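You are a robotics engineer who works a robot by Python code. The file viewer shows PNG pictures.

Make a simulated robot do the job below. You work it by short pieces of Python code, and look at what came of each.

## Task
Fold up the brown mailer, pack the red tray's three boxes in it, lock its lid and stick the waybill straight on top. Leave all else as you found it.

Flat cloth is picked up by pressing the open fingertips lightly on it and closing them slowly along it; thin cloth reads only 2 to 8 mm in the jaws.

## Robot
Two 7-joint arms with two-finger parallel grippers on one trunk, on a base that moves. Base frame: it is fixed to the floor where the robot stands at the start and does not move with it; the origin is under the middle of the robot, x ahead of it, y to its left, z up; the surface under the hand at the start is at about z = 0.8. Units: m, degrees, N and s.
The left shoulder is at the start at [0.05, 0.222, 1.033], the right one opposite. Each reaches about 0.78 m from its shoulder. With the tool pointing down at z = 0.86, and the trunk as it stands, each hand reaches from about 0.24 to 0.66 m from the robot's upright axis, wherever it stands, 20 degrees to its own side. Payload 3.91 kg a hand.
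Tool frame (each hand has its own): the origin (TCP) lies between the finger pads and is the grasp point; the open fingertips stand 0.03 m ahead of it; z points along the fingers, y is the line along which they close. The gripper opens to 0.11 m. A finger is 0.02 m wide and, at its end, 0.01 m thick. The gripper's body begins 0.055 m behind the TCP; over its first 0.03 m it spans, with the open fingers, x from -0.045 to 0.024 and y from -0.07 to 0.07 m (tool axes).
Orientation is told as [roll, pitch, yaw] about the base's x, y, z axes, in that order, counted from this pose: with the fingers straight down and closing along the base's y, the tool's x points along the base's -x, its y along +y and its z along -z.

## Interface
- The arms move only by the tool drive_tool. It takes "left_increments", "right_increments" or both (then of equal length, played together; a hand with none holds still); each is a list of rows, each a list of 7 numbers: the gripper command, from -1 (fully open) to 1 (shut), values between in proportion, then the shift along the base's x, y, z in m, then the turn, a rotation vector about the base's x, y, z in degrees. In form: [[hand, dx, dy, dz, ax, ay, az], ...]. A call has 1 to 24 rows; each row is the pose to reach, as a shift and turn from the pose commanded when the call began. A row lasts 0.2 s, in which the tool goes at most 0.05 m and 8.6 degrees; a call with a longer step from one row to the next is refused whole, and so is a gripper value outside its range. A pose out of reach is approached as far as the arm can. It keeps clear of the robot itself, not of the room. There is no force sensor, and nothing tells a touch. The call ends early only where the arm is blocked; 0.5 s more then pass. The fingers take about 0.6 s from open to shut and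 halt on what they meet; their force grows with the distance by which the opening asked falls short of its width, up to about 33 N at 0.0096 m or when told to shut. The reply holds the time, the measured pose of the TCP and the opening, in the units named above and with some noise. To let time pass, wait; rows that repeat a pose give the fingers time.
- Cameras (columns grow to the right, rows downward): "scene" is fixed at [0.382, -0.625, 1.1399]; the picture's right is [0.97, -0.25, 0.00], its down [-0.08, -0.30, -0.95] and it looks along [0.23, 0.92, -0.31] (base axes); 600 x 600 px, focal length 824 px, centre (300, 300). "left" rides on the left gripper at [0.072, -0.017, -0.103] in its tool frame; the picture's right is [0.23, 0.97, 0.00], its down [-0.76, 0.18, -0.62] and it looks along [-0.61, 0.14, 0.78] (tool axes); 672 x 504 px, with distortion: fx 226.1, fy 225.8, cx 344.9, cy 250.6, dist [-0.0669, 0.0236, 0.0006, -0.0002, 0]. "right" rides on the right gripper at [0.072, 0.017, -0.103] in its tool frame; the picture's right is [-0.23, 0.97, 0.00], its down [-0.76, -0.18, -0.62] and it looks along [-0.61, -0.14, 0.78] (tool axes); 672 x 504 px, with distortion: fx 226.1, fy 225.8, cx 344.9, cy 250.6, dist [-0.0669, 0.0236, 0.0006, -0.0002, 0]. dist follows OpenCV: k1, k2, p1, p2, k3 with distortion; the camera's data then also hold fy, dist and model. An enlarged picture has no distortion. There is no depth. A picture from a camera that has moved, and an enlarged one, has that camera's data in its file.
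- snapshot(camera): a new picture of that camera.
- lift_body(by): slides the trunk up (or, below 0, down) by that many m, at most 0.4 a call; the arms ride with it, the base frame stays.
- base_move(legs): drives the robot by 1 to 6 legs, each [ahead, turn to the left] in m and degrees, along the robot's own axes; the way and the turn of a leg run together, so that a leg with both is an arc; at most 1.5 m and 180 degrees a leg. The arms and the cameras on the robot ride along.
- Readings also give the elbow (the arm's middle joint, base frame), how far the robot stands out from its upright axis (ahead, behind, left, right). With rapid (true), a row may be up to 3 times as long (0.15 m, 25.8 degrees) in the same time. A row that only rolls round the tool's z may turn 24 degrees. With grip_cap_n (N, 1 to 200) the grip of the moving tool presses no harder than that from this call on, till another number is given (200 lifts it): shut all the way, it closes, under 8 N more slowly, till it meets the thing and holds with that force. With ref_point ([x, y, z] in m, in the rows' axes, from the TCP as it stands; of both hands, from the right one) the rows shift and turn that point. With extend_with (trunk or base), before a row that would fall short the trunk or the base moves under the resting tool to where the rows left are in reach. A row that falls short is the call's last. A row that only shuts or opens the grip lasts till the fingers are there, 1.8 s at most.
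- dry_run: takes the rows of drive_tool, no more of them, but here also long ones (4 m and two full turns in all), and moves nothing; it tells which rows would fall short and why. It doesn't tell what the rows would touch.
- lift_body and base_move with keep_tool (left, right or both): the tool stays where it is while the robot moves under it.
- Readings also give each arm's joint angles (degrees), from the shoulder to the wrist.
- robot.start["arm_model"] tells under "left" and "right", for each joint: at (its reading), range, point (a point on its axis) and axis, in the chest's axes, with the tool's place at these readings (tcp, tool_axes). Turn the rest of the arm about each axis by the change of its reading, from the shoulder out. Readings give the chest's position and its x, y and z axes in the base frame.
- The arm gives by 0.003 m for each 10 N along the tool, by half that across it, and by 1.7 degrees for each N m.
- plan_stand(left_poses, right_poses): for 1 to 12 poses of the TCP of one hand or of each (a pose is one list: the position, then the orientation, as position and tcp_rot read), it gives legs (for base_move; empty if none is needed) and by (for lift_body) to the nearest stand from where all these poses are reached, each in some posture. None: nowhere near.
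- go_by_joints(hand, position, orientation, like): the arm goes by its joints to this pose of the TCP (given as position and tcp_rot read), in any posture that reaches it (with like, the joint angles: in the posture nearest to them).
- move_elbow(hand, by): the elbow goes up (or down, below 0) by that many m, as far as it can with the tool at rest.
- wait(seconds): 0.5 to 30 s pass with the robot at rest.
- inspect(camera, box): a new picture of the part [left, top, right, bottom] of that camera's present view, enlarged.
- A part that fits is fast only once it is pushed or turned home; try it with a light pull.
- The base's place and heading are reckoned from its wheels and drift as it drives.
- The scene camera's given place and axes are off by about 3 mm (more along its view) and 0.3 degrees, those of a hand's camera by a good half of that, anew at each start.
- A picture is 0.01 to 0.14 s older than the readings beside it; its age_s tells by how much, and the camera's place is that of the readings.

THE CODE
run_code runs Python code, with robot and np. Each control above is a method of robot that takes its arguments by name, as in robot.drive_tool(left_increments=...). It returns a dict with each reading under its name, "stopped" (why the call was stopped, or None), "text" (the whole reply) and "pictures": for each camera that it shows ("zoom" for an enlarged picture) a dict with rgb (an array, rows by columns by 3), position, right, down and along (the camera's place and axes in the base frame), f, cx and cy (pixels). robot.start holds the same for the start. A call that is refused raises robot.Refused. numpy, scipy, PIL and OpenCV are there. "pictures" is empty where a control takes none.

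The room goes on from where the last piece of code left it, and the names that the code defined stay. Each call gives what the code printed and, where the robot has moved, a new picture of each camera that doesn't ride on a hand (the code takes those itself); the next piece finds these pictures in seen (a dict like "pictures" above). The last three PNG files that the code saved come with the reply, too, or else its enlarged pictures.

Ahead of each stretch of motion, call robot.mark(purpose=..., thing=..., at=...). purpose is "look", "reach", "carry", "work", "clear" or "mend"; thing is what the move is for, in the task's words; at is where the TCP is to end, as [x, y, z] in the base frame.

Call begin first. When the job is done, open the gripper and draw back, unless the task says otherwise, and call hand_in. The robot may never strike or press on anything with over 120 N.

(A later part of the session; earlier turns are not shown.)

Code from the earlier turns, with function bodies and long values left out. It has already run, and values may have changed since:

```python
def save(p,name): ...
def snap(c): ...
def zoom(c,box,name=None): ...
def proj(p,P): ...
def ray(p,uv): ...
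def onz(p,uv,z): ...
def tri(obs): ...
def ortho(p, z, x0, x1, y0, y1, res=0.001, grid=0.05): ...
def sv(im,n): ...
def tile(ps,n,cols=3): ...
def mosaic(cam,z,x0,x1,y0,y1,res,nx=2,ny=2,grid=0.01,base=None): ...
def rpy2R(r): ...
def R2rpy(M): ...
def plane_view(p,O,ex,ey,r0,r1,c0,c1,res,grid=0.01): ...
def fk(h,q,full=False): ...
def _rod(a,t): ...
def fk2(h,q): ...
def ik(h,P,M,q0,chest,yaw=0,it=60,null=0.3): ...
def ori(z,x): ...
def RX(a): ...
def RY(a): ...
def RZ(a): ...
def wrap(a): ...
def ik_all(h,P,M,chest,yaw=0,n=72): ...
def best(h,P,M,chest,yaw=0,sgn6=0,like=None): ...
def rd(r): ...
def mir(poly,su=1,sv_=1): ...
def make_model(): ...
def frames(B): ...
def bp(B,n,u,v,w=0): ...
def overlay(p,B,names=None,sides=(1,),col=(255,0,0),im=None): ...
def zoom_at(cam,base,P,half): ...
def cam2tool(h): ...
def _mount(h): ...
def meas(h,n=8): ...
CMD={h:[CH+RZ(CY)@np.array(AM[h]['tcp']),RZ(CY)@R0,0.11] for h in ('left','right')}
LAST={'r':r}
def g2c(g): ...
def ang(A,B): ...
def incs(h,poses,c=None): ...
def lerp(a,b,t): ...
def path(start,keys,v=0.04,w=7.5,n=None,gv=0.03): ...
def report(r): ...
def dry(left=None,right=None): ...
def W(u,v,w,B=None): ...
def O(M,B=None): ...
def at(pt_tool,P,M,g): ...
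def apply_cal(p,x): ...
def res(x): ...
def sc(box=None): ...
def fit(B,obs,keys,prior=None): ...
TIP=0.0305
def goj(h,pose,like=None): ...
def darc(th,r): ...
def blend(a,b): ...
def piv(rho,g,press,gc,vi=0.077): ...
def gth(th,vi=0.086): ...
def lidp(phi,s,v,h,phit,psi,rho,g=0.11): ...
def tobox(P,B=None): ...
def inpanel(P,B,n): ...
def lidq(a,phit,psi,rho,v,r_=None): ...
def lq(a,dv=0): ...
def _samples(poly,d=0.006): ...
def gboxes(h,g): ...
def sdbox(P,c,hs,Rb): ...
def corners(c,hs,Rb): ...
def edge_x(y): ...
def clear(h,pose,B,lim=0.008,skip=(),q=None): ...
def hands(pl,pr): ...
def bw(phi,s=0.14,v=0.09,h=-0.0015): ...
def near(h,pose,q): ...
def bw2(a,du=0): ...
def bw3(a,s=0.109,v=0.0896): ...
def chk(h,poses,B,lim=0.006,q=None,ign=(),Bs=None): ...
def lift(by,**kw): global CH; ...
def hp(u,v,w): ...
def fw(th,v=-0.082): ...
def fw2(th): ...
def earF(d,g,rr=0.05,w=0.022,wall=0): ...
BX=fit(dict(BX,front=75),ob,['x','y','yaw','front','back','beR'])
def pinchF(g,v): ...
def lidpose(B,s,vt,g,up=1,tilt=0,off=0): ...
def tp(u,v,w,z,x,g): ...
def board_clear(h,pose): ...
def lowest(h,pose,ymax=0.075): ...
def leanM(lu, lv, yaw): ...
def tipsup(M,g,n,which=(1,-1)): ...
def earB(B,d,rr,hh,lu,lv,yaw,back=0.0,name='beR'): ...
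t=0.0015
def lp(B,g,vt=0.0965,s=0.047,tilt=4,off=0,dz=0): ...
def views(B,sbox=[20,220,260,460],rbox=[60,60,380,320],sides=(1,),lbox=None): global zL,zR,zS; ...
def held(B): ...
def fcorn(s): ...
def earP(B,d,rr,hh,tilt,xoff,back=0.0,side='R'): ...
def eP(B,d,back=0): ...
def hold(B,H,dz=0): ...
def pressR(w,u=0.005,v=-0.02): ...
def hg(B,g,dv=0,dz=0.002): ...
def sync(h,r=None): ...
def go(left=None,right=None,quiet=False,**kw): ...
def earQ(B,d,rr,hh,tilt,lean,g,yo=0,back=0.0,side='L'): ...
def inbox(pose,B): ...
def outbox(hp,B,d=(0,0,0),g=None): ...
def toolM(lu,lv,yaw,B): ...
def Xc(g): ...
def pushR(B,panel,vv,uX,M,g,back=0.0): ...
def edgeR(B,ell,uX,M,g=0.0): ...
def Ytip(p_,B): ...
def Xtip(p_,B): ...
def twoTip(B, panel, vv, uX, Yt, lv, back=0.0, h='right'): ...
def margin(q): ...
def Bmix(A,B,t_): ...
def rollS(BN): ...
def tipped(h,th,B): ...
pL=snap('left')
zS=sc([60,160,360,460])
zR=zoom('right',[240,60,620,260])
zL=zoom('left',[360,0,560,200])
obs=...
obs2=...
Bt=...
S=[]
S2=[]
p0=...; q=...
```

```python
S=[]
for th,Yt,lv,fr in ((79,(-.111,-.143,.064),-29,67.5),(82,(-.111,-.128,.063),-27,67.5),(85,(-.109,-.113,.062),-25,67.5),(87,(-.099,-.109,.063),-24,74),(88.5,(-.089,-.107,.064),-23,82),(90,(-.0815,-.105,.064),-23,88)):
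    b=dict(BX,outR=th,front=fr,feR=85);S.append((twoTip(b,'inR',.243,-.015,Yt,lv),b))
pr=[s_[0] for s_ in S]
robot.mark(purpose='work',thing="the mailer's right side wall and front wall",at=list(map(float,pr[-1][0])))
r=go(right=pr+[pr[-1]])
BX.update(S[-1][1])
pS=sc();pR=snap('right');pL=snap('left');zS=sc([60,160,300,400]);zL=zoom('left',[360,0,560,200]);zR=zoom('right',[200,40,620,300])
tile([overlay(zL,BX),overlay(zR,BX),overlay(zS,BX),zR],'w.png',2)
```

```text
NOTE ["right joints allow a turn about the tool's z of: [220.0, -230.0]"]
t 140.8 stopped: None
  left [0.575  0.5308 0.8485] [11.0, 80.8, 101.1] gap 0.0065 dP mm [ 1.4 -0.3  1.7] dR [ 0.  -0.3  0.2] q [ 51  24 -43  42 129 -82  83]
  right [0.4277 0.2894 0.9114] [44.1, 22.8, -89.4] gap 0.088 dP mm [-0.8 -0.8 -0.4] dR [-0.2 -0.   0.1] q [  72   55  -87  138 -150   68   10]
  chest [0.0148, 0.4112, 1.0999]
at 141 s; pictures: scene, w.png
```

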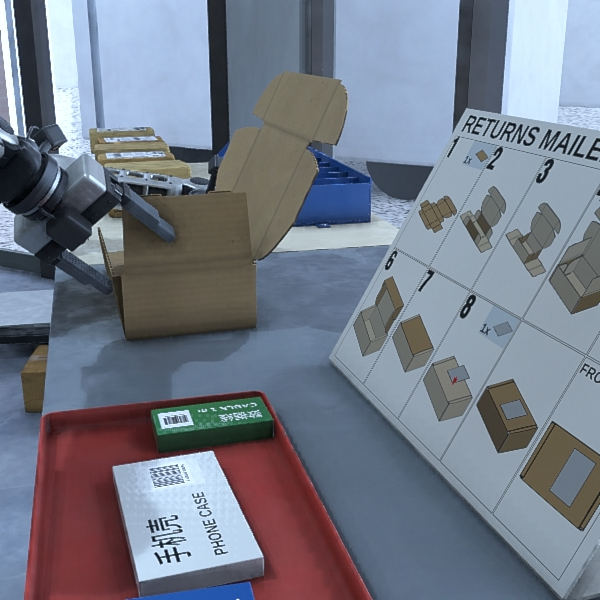

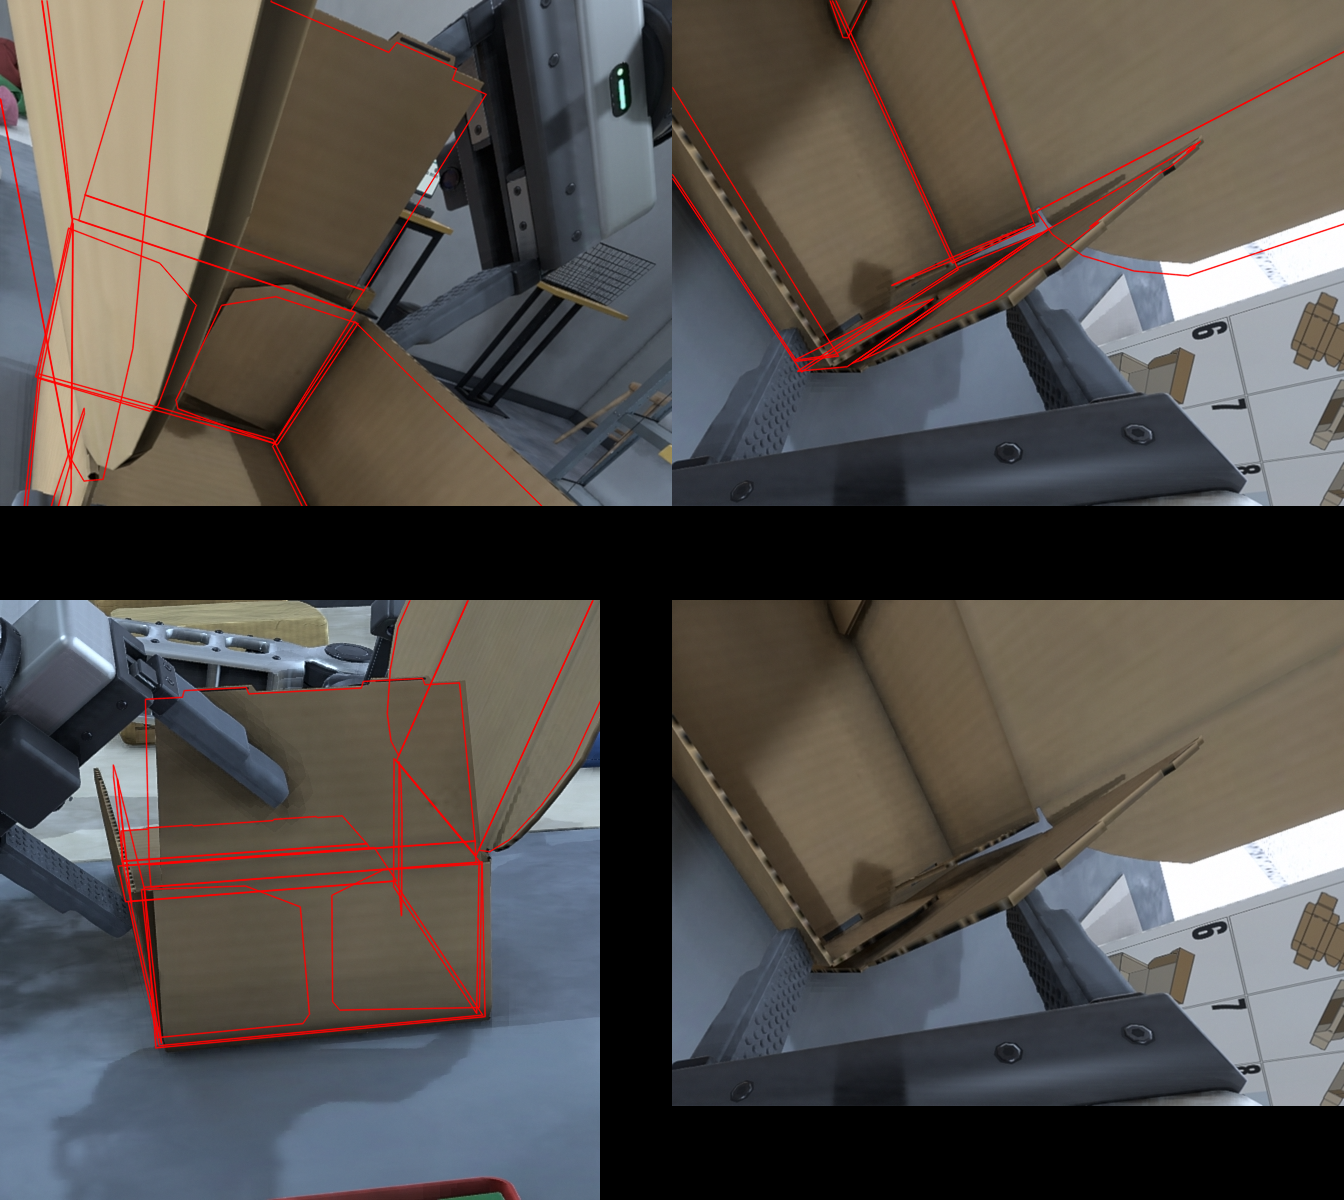

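```python
obs=[(zS,(155,288),'outR',(-0.0795,-0.2015,-t)),(zS,(491,259),'outR',(0.0795,-0.2015,-t)),(zS,(165,448),'outR',(-0.0795,-0.1225,-t)),(zS,(490,417),'outR',(0.0795,-0.1225,-t)),(zS,(467,81),'inR',(0.0725,-0.2875,-t)),(zS,(135,293),'front',(-0.156,-0.1155,0)),(zS,(97,168),'feL',(-0.153,0.163,0)),
 (zR,(529,140),'inR',(0.0725,-0.2875,0)),(zR,(338,307),'inR',(-0.0725,-0.2875,0)),(zR,(188,371),'outR',(-0.0795,-0.2015,0)),(zR,(362,222),'back',(0.156,-0.1155,0)),(zR,(223,287),'beR',(0.085,-0.1875,0)),(zR,(188,315),'base',(-0.026,-0.112,t))]
Bt=fit(BX,obs,['x','y','yaw','outR','topR','front','beR','back'])
print(Ytip(CMD['right'],Bt),Xtip(CMD['right'],Bt))
```

```text
{'x': np.float64(0.5004), 'y': np.float64(0.4161), 'yaw': np.float64(1.4879), 'outR': np.float64(88.6401), 'topR': np.float64(7.2694), 'front': np.float64(83.3778), 'beR': np.float64(95.916), 'back': np.float64(90.5124)} res mm [[-0.7, 0.9], [0.0, 1.7], [-0.2, 0.9], [1.4, -0.3], [0.3, 0.6], [0.1, -2.2], [-0.5, -2.1], [1.1, -0.0], [-0.1, -0.5], [-0.4, -0.1], [0.7, -0.2], [-1.0, 0.3], [0.0, 0.3]]
[-0.085  -0.1034  0.064 ] [-0.0225 -0.1283  0.1202]
at 141 s; pictures: none, as the robot has not moved
```

```python
BX.update(x=Bt['x'],y=Bt['y'],yaw=Bt['yaw'],back=90,beR=96)
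S2=[]
for al,be,vv,Yt,lv in ((10,3,.243,(-.0805,-.103,.064),-22),(21,6,.243,(-.0795,-.102,.064),-21),(34,9,.244,(-.0795,-.099,.063),-18),(47,13,.246,(-.0795,-.093,.061),-14),(60,17,.249,(-.0795,-.086,.057),-10),(72,22,.252,(-.0795,-.08,.053),-6),(81,30,.256,(-.0795,-.077,.049),-3),(85,39,.259,(-.0798,-.076,.047),-1),(87,47,.262,(-.080,-.077,.045),0),(87,55,.264,(-.080,-.079,.042),0)):
    b=dict(BX,outR=92,topR=al,inR=be,front=89,feR=90);S2.append((twoTip(b,'inR',vv,-.018,Yt,lv),b))
pr=[s_[0] for s_ in S2[:6]]
print([round(ang(a_[1],b_[1]),1) for a_,b_ in zip([CMD['right']]+[s_[0] for s_ in S2],[s_[0] for s_ in S2])],[round(s_[0][2],4) for s_ in S2])
r=go(right=pr)
BX.update(S2[5][1])
pS=sc();pR=snap('right');pL=snap('left');zS=sc([60,160,300,400]);zL=zoom('left',[360,20,560,220]);zR=zoom('right',[200,20,620,280])
tile([overlay(zL,BX),overlay(zR,BX),overlay(zS,BX),zL],'w.png',2)
```

```text
[np.float64(6.4), np.float64(7.9), np.float64(6.9), np.float64(6.4), np.float64(7.1), np.float64(7.1), np.float64(7.9), np.float64(8.1), np.float64(6.5), np.float64(3.4)] [np.float64(0.0835), np.float64(0.0802), np.float64(0.0774), np.float64(0.0736), np.float64(0.0691), np.float64(0.0654), np.float64(0.0618), np.float64(0.0593), np.float64(0.0583), np.float64(0.0579)]
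NOTE ["right joints allow a turn about the tool's z of: [230.0, -180.0]"]
t 142.4 stopped: None
  left [0.575  0.5328 0.8476] [10.4, 80.9, 100.6] gap 0.0065 dP mm [1.4 1.7 0.8] dR [-0.  -0.4  0.3] q [ 51  24 -43  42 130 -82  83]
  right [0.4382 0.3322 0.8954] [27.7, 6.1, -75.6] gap 0.066 dP mm [-0.4 -1.5  1. ] dR [ 0.3 -0.3 -0. ] q [  87   39  -94  123 -120   72  -15]
  chest [0.0148, 0.41, 1.0987]
at 142 s; pictures: scene, w.png
```

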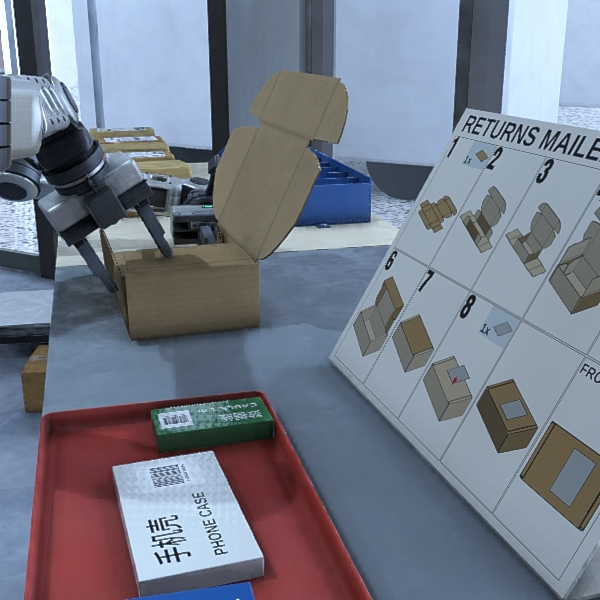

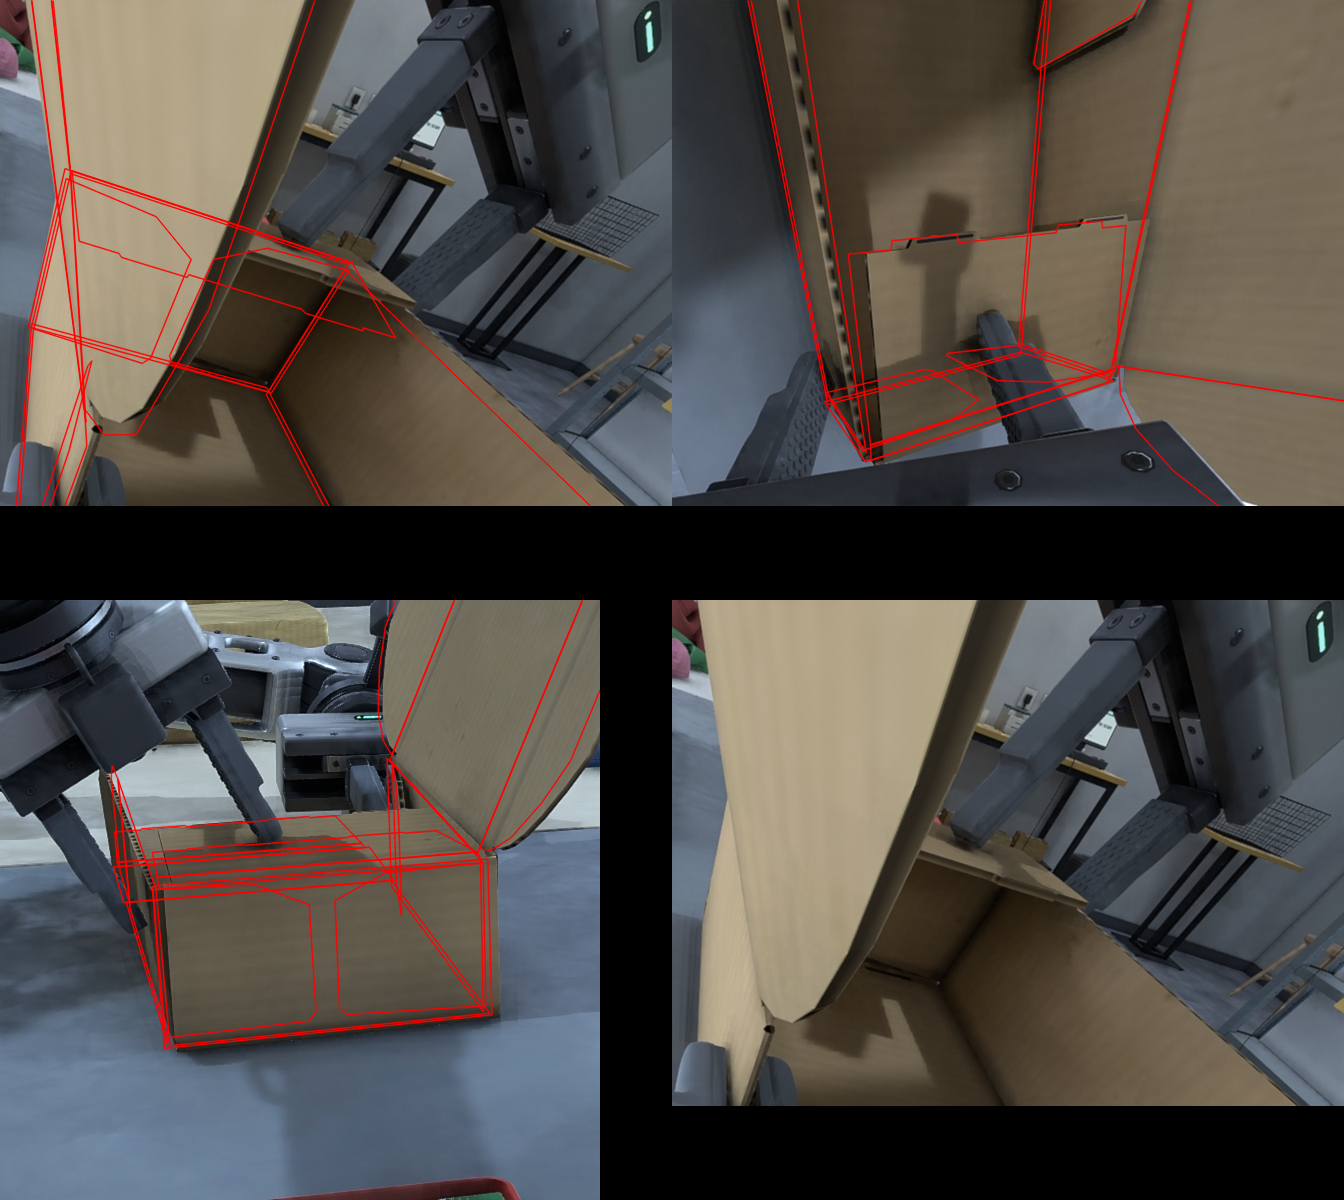

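```python
zR2=zoom('right',[330,60,560,260])
obs=[(zS,(165,285),'outR',(-0.0795,-0.2015,0)),(zS,(498,256),'outR',(0.0795,-0.2015,0)),(zS,(175,449),'outR',(-0.0795,-0.1225,-t)),(zS,(500,417),'outR',(0.0795,-0.1225,-t)),(zS,(157,235),'inR',(-0.0725,-0.2875,-t)),(zS,(153,288),'front',(-0.156,-0.1155,0)),(zS,(100,168),'feL',(-0.153,0.163,0)),
 (zR,(476,220),'inR',(0.0725,-0.2875,-t)),(zR,(195,253),'inR',(-0.0725,-0.2875,-t)),(zR,(448,366),'back',(0.159,-0.111,0)),(zR,(117,0),'front',(-0.156,0.0,0)),(zS,(393,153),'back',(0.159,0.1155,0)),(zS,(492,250),'back',(0.159,-0.1155,0))]
obs=obs[:10]+obs[11:]
Bt=fit(dict(BX,topR=75,inR=10),obs,['x','y','yaw','outR','topR','inR','front','back'])
print(Ytip(CMD['right'],Bt),Xtip(CMD['right'],Bt),tobox(CMD['left'][0]+CMD['left'][1][:,2]*TIP,Bt))
tile([zR2,overlay(zR2,Bt,sides=(-1,)),overlay(zS,Bt,sides=(-1,)),zS],'w.png',2)
```

```text
{'x': np.float64(0.5035), 'y': np.float64(0.4162), 'yaw': np.float64(2.3274), 'outR': np.float64(92.3073), 'topR': np.float64(65.8362), 'inR': np.float64(24.3878), 'front': np.float64(84.9107), 'back': np.float64(89.895)} res mm [[-0.8, 0.4], [-0.5, 0.8], [0.3, 0.2], [1.0, -1.3], [0.6, -0.0], [-1.1, -0.3], [0.7, -2.2], [0.1, -0.3], [-0.5, 0.5], [2.1, 0.5], [-1.0, -0.6], [0.1, 0.8]]
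[-0.0838 -0.0788  0.053 ] [-0.0263 -0.0697  0.0828] [0.0733 0.0818 0.0425]
at 142 s; pictures: w.png
```

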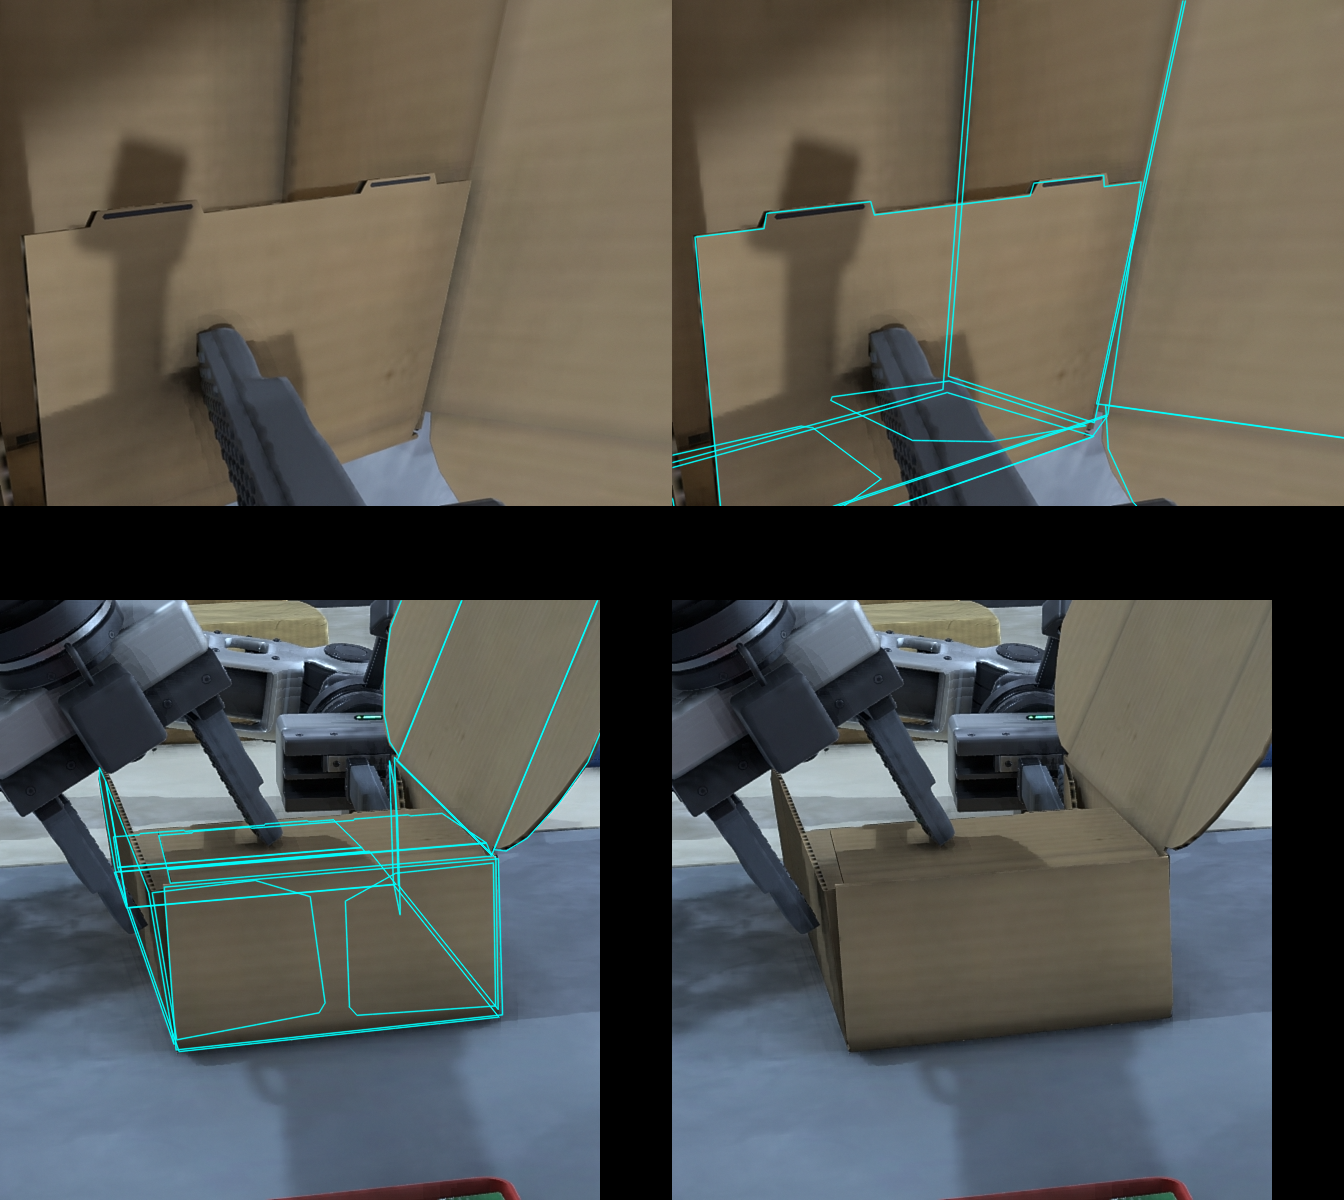

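```python
BX.update(x=Bt['x'],y=Bt['y'],yaw=Bt['yaw'],back=88)
S3=[]
for al,be,vv,Yt,lv in ((73,30,.255,(-.082,-.076,.051),-4),(79,37,.258,(-.0812,-.075,.049),-2),(84,44,.261,(-.081,-.075,.046),0),(86,52,.263,(-.081,-.077,.044),0),(87,60,.265,(-.081,-.080,.042),0)):
    b=dict(BX,outR=92,topR=al,inR=be,front=88,feR=90);S3.append((twoTip(b,'inR',vv,-.0215,Yt,lv),b))
pr=[s_[0] for s_ in S3]
print([round(ang(a_[1],b_[1]),1) for a_,b_ in zip([CMD['right']]+pr,pr)],[round(p_[2],4) for p_ in pr],[Xtip(p_,BX).round(3) for p_ in pr])
c=CMD['left'];pl=[(c[0]+[0.0025,0,0],c[1],0.0)]
r=go(left=pl,right=path('right',pr,w=8))
BX.update(S3[-1][1])
pS=sc();pR=snap('right');pL=snap('left');zS=sc([60,160,300,400]);zL=zoom('left',[360,40,520,200]);zR=zoom('right',[200,20,620,280])
tile([overlay(zL,BX,sides=(-1,)),overlay(zR,BX,sides=(-1,)),overlay(zS,BX,sides=(-1,)),zL],'w.png',2)
```

```text
[np.float64(3.6), np.float64(7.4), np.float64(7.5), np.float64(6.1), np.float64(5.3)] [np.float64(0.0625), np.float64(0.0587), np.float64(0.0564), np.float64(0.0555), np.float64(0.0552)] [array([-0.026, -0.067,  0.077]), array([-0.026, -0.066,  0.066]), array([-0.026, -0.066,  0.056]), array([-0.026, -0.069,  0.048]), array([-0.026, -0.073,  0.041])]
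NOTE ["left joints allow a turn about the tool's z of: [260.0, -90.0]", "right joints allow a turn about the tool's z of: [200.0, -140.0]"]
t 143.9 stopped: None
  left [0.5766 0.5311 0.8476] [11.7, 81.2, 101.3] gap 0.0065 dP mm [ 0.5 -0.   0.8] dR [-0.4 -0.2 -0.3] q [ 52  24 -43  40 129 -83  83]
  right [0.4533 0.3383 0.8714] [-1.3, 0.1, -80.6] gap 0.0557 dP mm [-0.4  0.7 -0. ] dR [ 0.1  0.2 -0. ] q [ 87  25 -93  95 -92  87 -30]
  chest [0.0145, 0.4097, 1.0986]
at 144 s; pictures: scene, w.png
```

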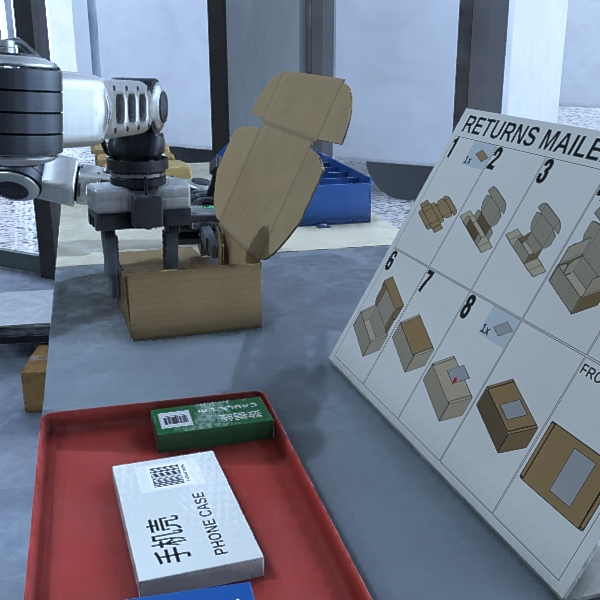

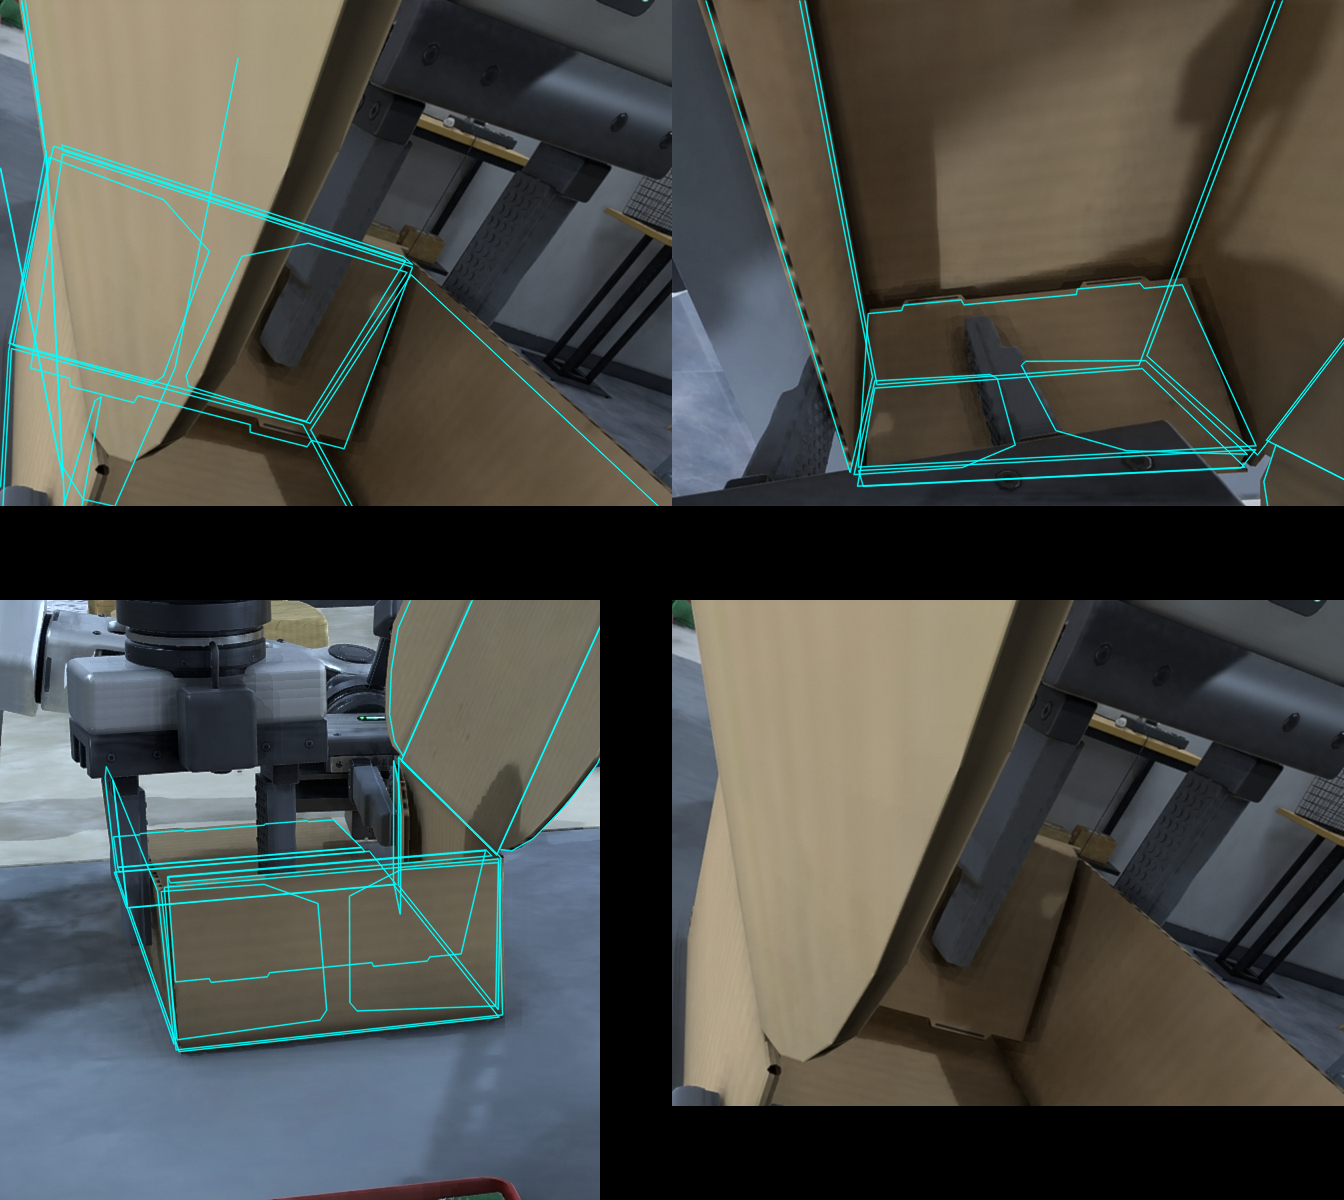

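```python
obs=[(zS,(170,286),'outR',(-0.0795,-0.2015,0)),(zS,(502,258),'outR',(0.0795,-0.2015,0)),(zS,(180,451),'outR',(-0.0795,-0.1225,-t)),(zS,(504,418),'outR',(0.0795,-0.1225,-t)),
 (zR,(198,310),'inR',(-0.0725,-0.2875,-t)),(zR,(236,299),'inR',(-0.055,-0.2905,-t)),(zR,(473,278),'inR',(0.055,-0.2905,-t)),(zR,(185,469),'front',(-0.156,-0.1155,0)),(zS,(393,153),'back',(0.159,0.1155,0)),(zS,(497,252),'back',(0.159,-0.1155,0))]
Bt=fit(BX,obs,['x','y','yaw','outR','inR','front','back'])
BX.update(x=Bt['x'],y=Bt['y'],yaw=Bt['yaw'])
print(Xtip(CMD['right'],BX),Ytip(CMD['right'],BX))
b=dict(BX,outR=91.5,topR=87,inR=61,front=83)
SW=[pushR(b,'inR',vv,uX,toolM(0,0,yaw,BX),g) for yaw,g,vv,uX in ((-80,0.082,.265,-.023),(-72,0.102,.265,-.022),(-55,0.102,.265,-.021),(-37,0.10,.264,-.02),(-20,0.085,.263,-.018),(-6,0.066,.262,-.016),(0,0.054,.262,-.015))]
def pinchS(B,g,w,u=-0.015,vo=-0.124,side=-1):
    # outer pad plane at vo, jaws along v
    M=toolM(0,0,0,B);return at([0,side*g/2,TIP],W(u,vo,w,B),M,g)
CL=[pinchS(BX,0.042,0.032,vo=-0.127),pinchS(BX,0.03,0.027,vo=-0.1255),pinchS(BX,0.02,0.023,vo=-0.1245),pinchS(BX,0.0135,0.02,vo=-0.124)]
q=np.array(LAST['r']['right_joint angles'])
for p_ in SW+CL:
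    q=near('right',p_,q);print(Xtip(p_,BX).round(3),Ytip(p_,BX).round(3),q.round(0),clear('right',p_,b,0.004,q=q)[:5])
dry(right=SW+CL)
```

```text
{'x': np.float64(0.5053), 'y': np.float64(0.4162), 'yaw': np.float64(2.4564), 'outR': np.float64(92.783), 'inR': np.float64(58.2686), 'front': np.float64(88.1085), 'back': np.float64(89.9538)} res mm [[-1.1, -0.3], [-0.6, -0.5], [0.0, -0.9], [1.0, -2.0], [0.4, -0.2], [-0.8, 1.0], [0.6, 0.0], [0.0, 3.0], [0.4, -0.7], [-0.5, -0.3]]
[-0.0281 -0.073   0.0409] [-0.0829 -0.0797  0.042 ]
[-0.028 -0.074  0.041] [-0.108 -0.089  0.041] [ 87.  27. -93. 100. -94.  86. -30.] [('f+tip', 'inR', 1)]
[-0.027 -0.075  0.041] [-0.124 -0.106  0.041] [ 87.  29. -94. 102. -93.  85. -38.] [('f+tip', 'inR', 1)]
[-0.025 -0.076  0.041] [-0.108 -0.135  0.041] [ 88.  31. -95. 101. -93.  85. -58.] [('f+tip', 'inR', 1)]
[-0.023 -0.079  0.041] [-0.083 -0.158  0.041] [ 89.  32. -95.  99. -92.  84. -80.] [('f+tip', 'inR', 1)]
[-0.02  -0.081  0.041] [-0.049 -0.161  0.041] [  89.   31.  -95.   94.  -92.   84. -100.] [('f+tip', 'inR', 1)]
[-0.016 -0.084  0.041] [-0.023 -0.149  0.041] [  88.   28.  -95.   89.  -91.   85. -116.] [('f+tip', 'inR', 1)]
[-0.015 -0.084  0.041] [-0.015 -0.138  0.041] [  88.   27.  -94.   87.  -92.   85. -123.] [('f+tip', 'inR', 0)]
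[-0.015 -0.085  0.032] [-0.015 -0.127  0.032] [  87.   26.  -94.   87.  -93.   84. -122.] [('f+tip', 'inR', -3), ('f-tip', 'outR', 4)]
[-0.015 -0.096  0.027] [-0.015 -0.126  0.027] [  86.   27.  -94.   87.  -93.   84. -123.] [('f+tip', 'inR', -4), ('f+mid', 'inR', -3), ('f-tip', 'outR', 2), ('f-mid', 'outR', 3), ('f-mid', 'topR', 4)]
[-0.015 -0.105  0.023] [-0.015 -0.124  0.023] [  86.   27.  -95.   87.  -93.   83. -123.] [('f+tip', 'inR', 2), ('f+mid', 'topR', 4), ('f+mid', 'inR', -8), ('f-tip', 'outR', 1), ('f-mid', 'outR', 2)]
[-0.015 -0.11   0.02 ] [-0.015 -0.124  0.02 ] [  86.   28.  -95.   87.  -93.   83. -123.] [('f+tip', 'feR', 4), ('f+mid', 'feR', 4), ('f+mid', 'topR', -2), ('f+mid', 'inR', -8), ('f-tip', 'outR', 0)]
dry 11 every row is in reach
at 144 s; pictures: scene
```

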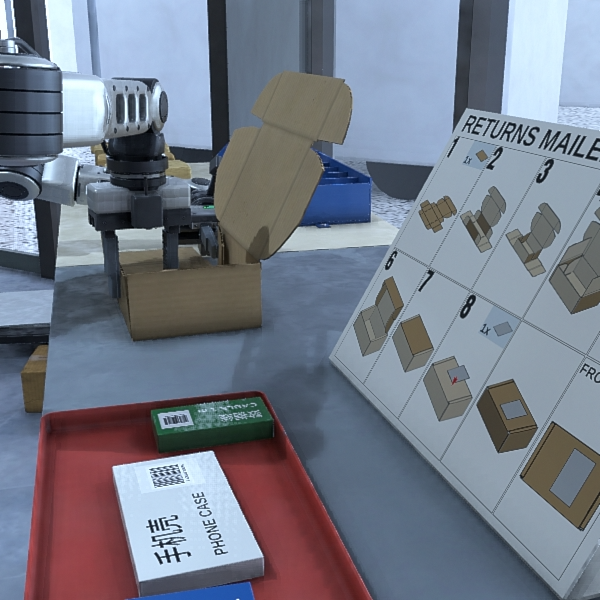

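```python
pr=path('right',SW,w=8.3)
print(len(pr))
robot.mark(purpose='work',thing="the mailer's right side wall (lock its tabs)",at=list(map(float,CL[-1][0])))
r=go(right=pr)
BX.update(b)
pS=sc();pR=snap('right');pL=snap('left');zS=sc([60,160,300,400]);zL=zoom('left',[360,40,520,200]);zR=zoom('right',[160,20,580,280])
tile([overlay(zL,BX,sides=(-1,)),overlay(zR,BX,sides=(-1,)),zS,zR],'w.png',2)
```

```text
11
NOTE ["right joints allow a turn about the tool's z of: [290.0, -50.0]"]
t 146.4 stopped: None
  left [0.5771 0.5306 0.8476] [11.8, 81.1, 101.5] gap 0.0065 dP mm [ 1.  -0.5  0.8] dR [-0.3 -0.2 -0.2] q [ 52  24 -44  40 130 -82  83]
  right [0.496  0.304  0.8708] [0.2, 0.2, 2.5] gap 0.0544 dP mm [ 1.  -0.1  0.3] dR [0.2 0.2 0. ] q [  87   27  -94   88  -92   85 -123]
  chest [0.0146, 0.4096, 1.1]
at 146 s; pictures: scene, w.png
```

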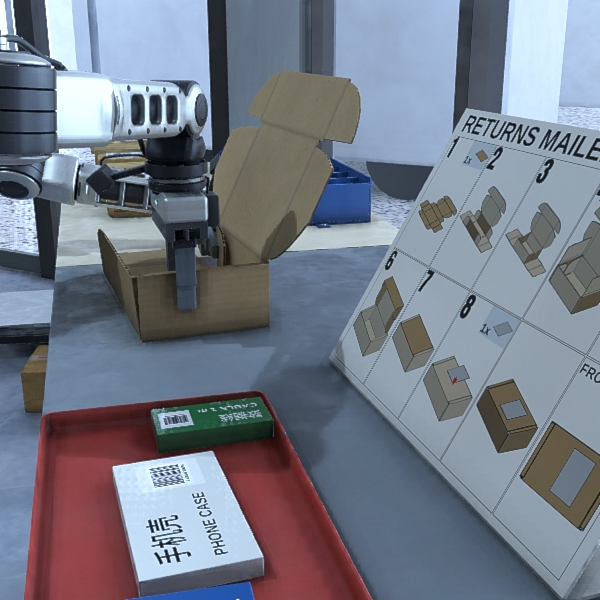

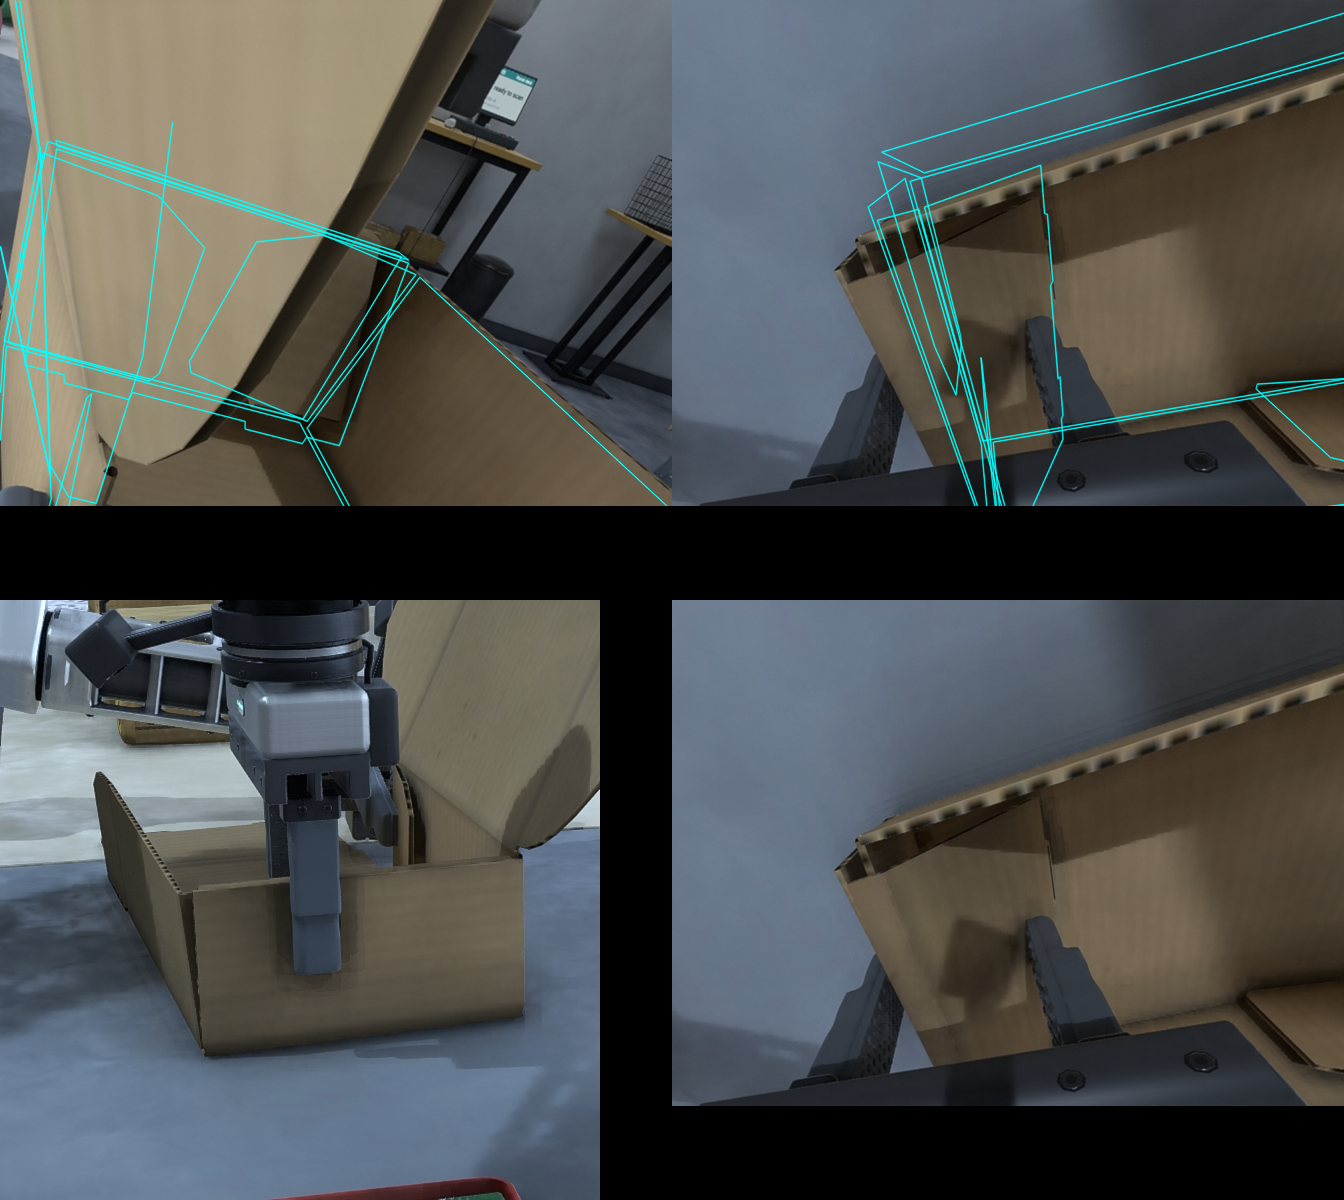

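```python
obs=[(zS,(193,291),'outR',(-0.0795,-0.2015,0)),(zS,(523,259),'outR',(0.0795,-0.2015,0)),(zS,(205,454),'outR',(-0.0795,-0.1225,-t)),(zS,(524,417),'outR',(0.0795,-0.1225,-t)),
 (zR,(368,197),'inR',(-0.0725,-0.2875,-t)),(zR,(165,268),'outR',(-0.0795,-0.2015,0)),(zR,(188,241),'front',(-0.156,-0.1155,0)),(zS,(180,292),'front',(-0.156,-0.1155,0)),(zS,(96,172),'feL',(-0.153,0.163,0)),(zS,(518,251),'back',(0.159,-0.1155,0)),(zS,(107,275),'feL',(-0.085,0.1875,0))]
Bt=fit(BX,obs,['x','y','yaw','outR','inR','front','back'])
print(Xtip(CMD['right'],Bt),Ytip(CMD['right'],Bt))
tile([overlay(zR,Bt,sides=(-1,)),overlay(zS,Bt,sides=(-1,))],'w.png',2)
```

```text
{'x': np.float64(0.5084), 'y': np.float64(0.4093), 'yaw': np.float64(5.8662), 'outR': np.float64(89.2408), 'inR': np.float64(51.9437), 'front': np.float64(86.0029), 'back': np.float64(89.3697)} res mm [[0.9, 0.9], [0.8, -0.1], [0.2, 0.6], [1.4, -1.9], [-0.2, -3.2], [0.0, -1.4], [-0.4, -1.1], [1.5, -0.2], [0.1, -1.6], [-0.0, -0.1], [-0.0, -2.8]]
[-0.0225 -0.0763  0.0405] [-0.0257 -0.1302  0.0405]
at 146 s; pictures: w.png
```

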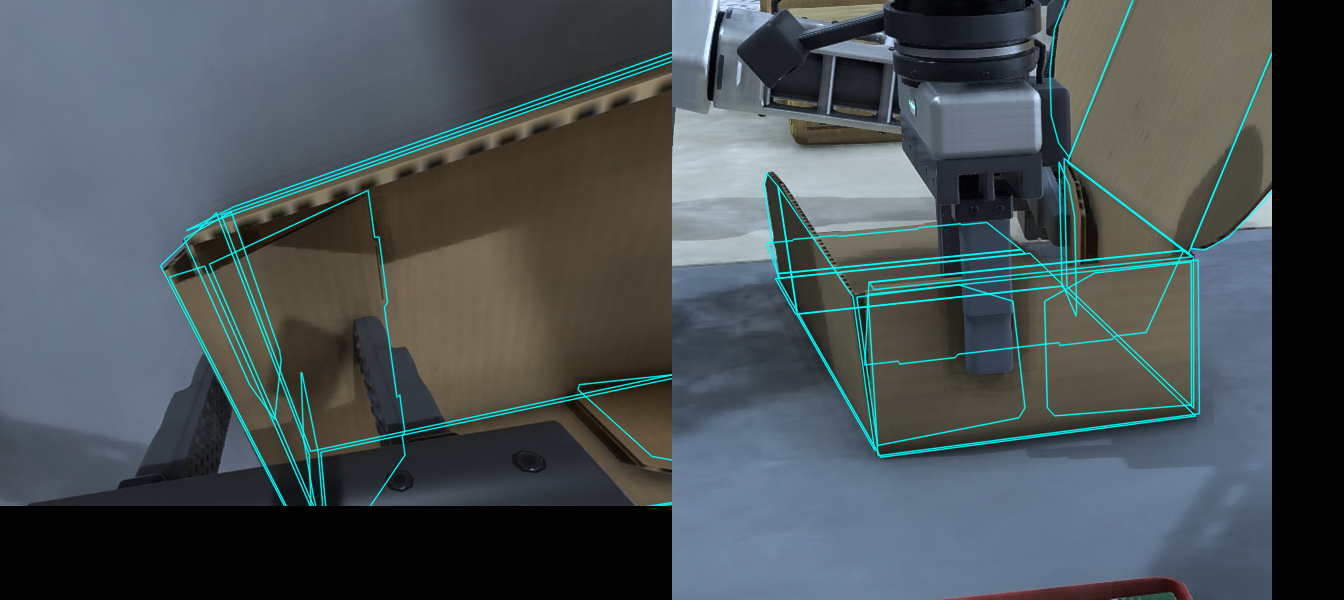

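```python
BX.update(x=Bt['x'],y=Bt['y'],yaw=Bt['yaw'],front=86,outR=90)
CL=[pinchS(BX,g,w_,u=-0.021,vo=vo) for g,w_,vo in ((0.047,0.038,-0.1255),(0.038,0.034,-0.1245),(0.029,0.03,-0.124),(0.021,0.026,-0.124),(0.0135,0.022,-0.124))]
fin=pinchS(BX,0.0135,0.02,u=-0.021);fin=(fin[0],fin[1],0.009)
r=go(right=CL+[fin,fin])
print(r['text'])
BX.update(topR=90,inR=90,outR=90,feR=90,beR=90)
pS=sc();pR=snap('right');pL=snap('left');zS=sc([60,160,300,400]);zL=zoom('left',[380,80,500,200]);zR=zoom('right',[220,60,460,260])
tile([overlay(zL,BX,sides=(-1,)),zL,zS,zR],'w.png',2)
```

```text
NOTE ["right joints allow a turn about the tool's z of: [300.0, -40.0]"]
t 147.9 stopped: None
  left [0.5755 0.5318 0.8479] [10.3, 81.0, 100.3] gap 0.0065 dP mm [-0.6  0.7  1.1] dR [-0.1 -0.4  0.1] q [ 52  24 -44  40 130 -82  83]
  right [0.4984 0.2958 0.864 ] [1.8, -0.4, 6.1] gap 0.0228 dP mm [-1.1  5.3 14. ] dR [ 1.8 -0.2  0.2] q [  86   29  -93   87  -92   83 -129]
  chest [0.0134, 0.4114, 1.0991]
time: 147.9
left_position: [0.5755, 0.5318, 0.8479]
left_tcp_rot: [10.3, 81.0, 100.3]
left_finger_gap: 0.0065
left_joint angles: [52.3, 23.9, -44.5, 40.0, 130.2, -82.1, 82.6]
left_elbow: [0.2977, 0.7353, 0.9431]
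right_position: [0.4984, 0.2958, 0.864]
right_tcp_rot: [1.8, -0.4, 6.1]
right_finger_gap: 0.0228
right_joint angles: [86.2, 29.0, -93.2, 87.1, -92.1, 83.1, -128.6]
right_elbow: [0.3325, 0.0588, 1.0789]
right joints allow a turn about the tool's z of: [300.0, -40.0]
trunk travel left (down, up): [-0.341, 0.142]
robot x, y, heading: [0.0153, 0.4126, -0.7]
stands out: [0.616, 0.293, 0.4, 0.411]
chest position: [0.0134, 0.4114, 1.0991]
chest axes: [[0.9999, -0.0125, 0.0025], [0.0125, 0.9999, -0.001], [-0.0025, 0.001, 1.0]]
at 148 s; pictures: scene, w.png
```

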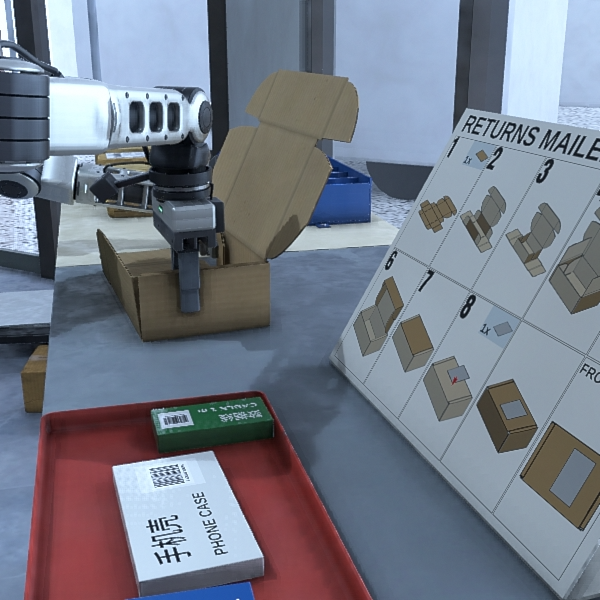

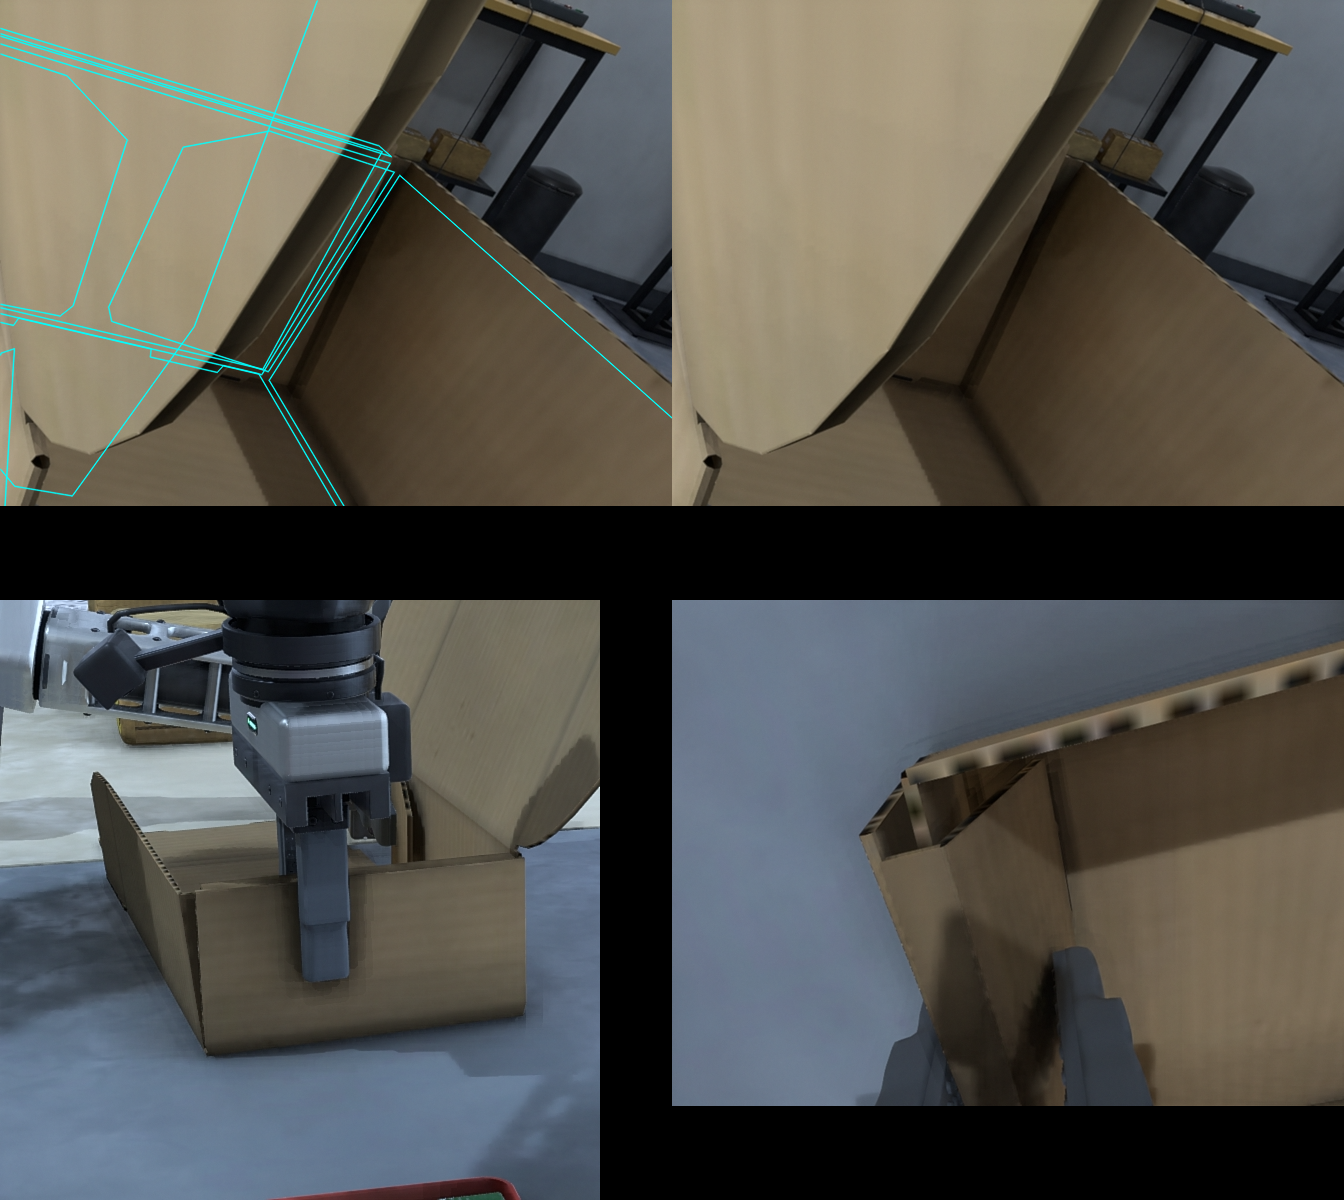

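```python
def up(p_,dz,g=None,dv=0,B=None): return (p_[0]+[0,0,dz]+RZ((B or BX)['yaw'])@np.array([0,dv,0]),p_[1],p_[2] if g is None else g)
c=tuple(CMD['right'])
r=go(right=[up(c,0.009,0.0,0.002),up(c,0.016,0.0,0.002),up(c,0.017,0.0,0.0)])
pS=sc();pR=snap('right');pL=snap('left');zS=sc([60,160,300,400]);zL=zoom('left',[380,80,500,200]);zR=zoom('right',[220,60,460,260])
tile([overlay(zL,BX,sides=(-1,)),zL,zS,zR],'w.png',2)
```

```text
NOTE ["right joints allow a turn about the tool's z of: [300.0, -40.0]"]
t 149.2 stopped: None
  left [0.5775 0.5302 0.8485] [11.8, 80.9, 101.5] gap 0.0065 dP mm [ 1.4 -0.9  1.7] dR [-0.1 -0.1 -0.2] q [ 52  24 -45  40 130 -82  83]
  right [0.5    0.2895 0.8667] [0.2, 0.0, 5.8] gap 0.0121 dP mm [ 0.5 -1.  -0.3] dR [ 0.2  0.  -0.1] q [  87   29  -94   87  -92   85 -128]
  chest [0.0143, 0.4098, 1.0992]
at 149 s; pictures: scene, w.png
```

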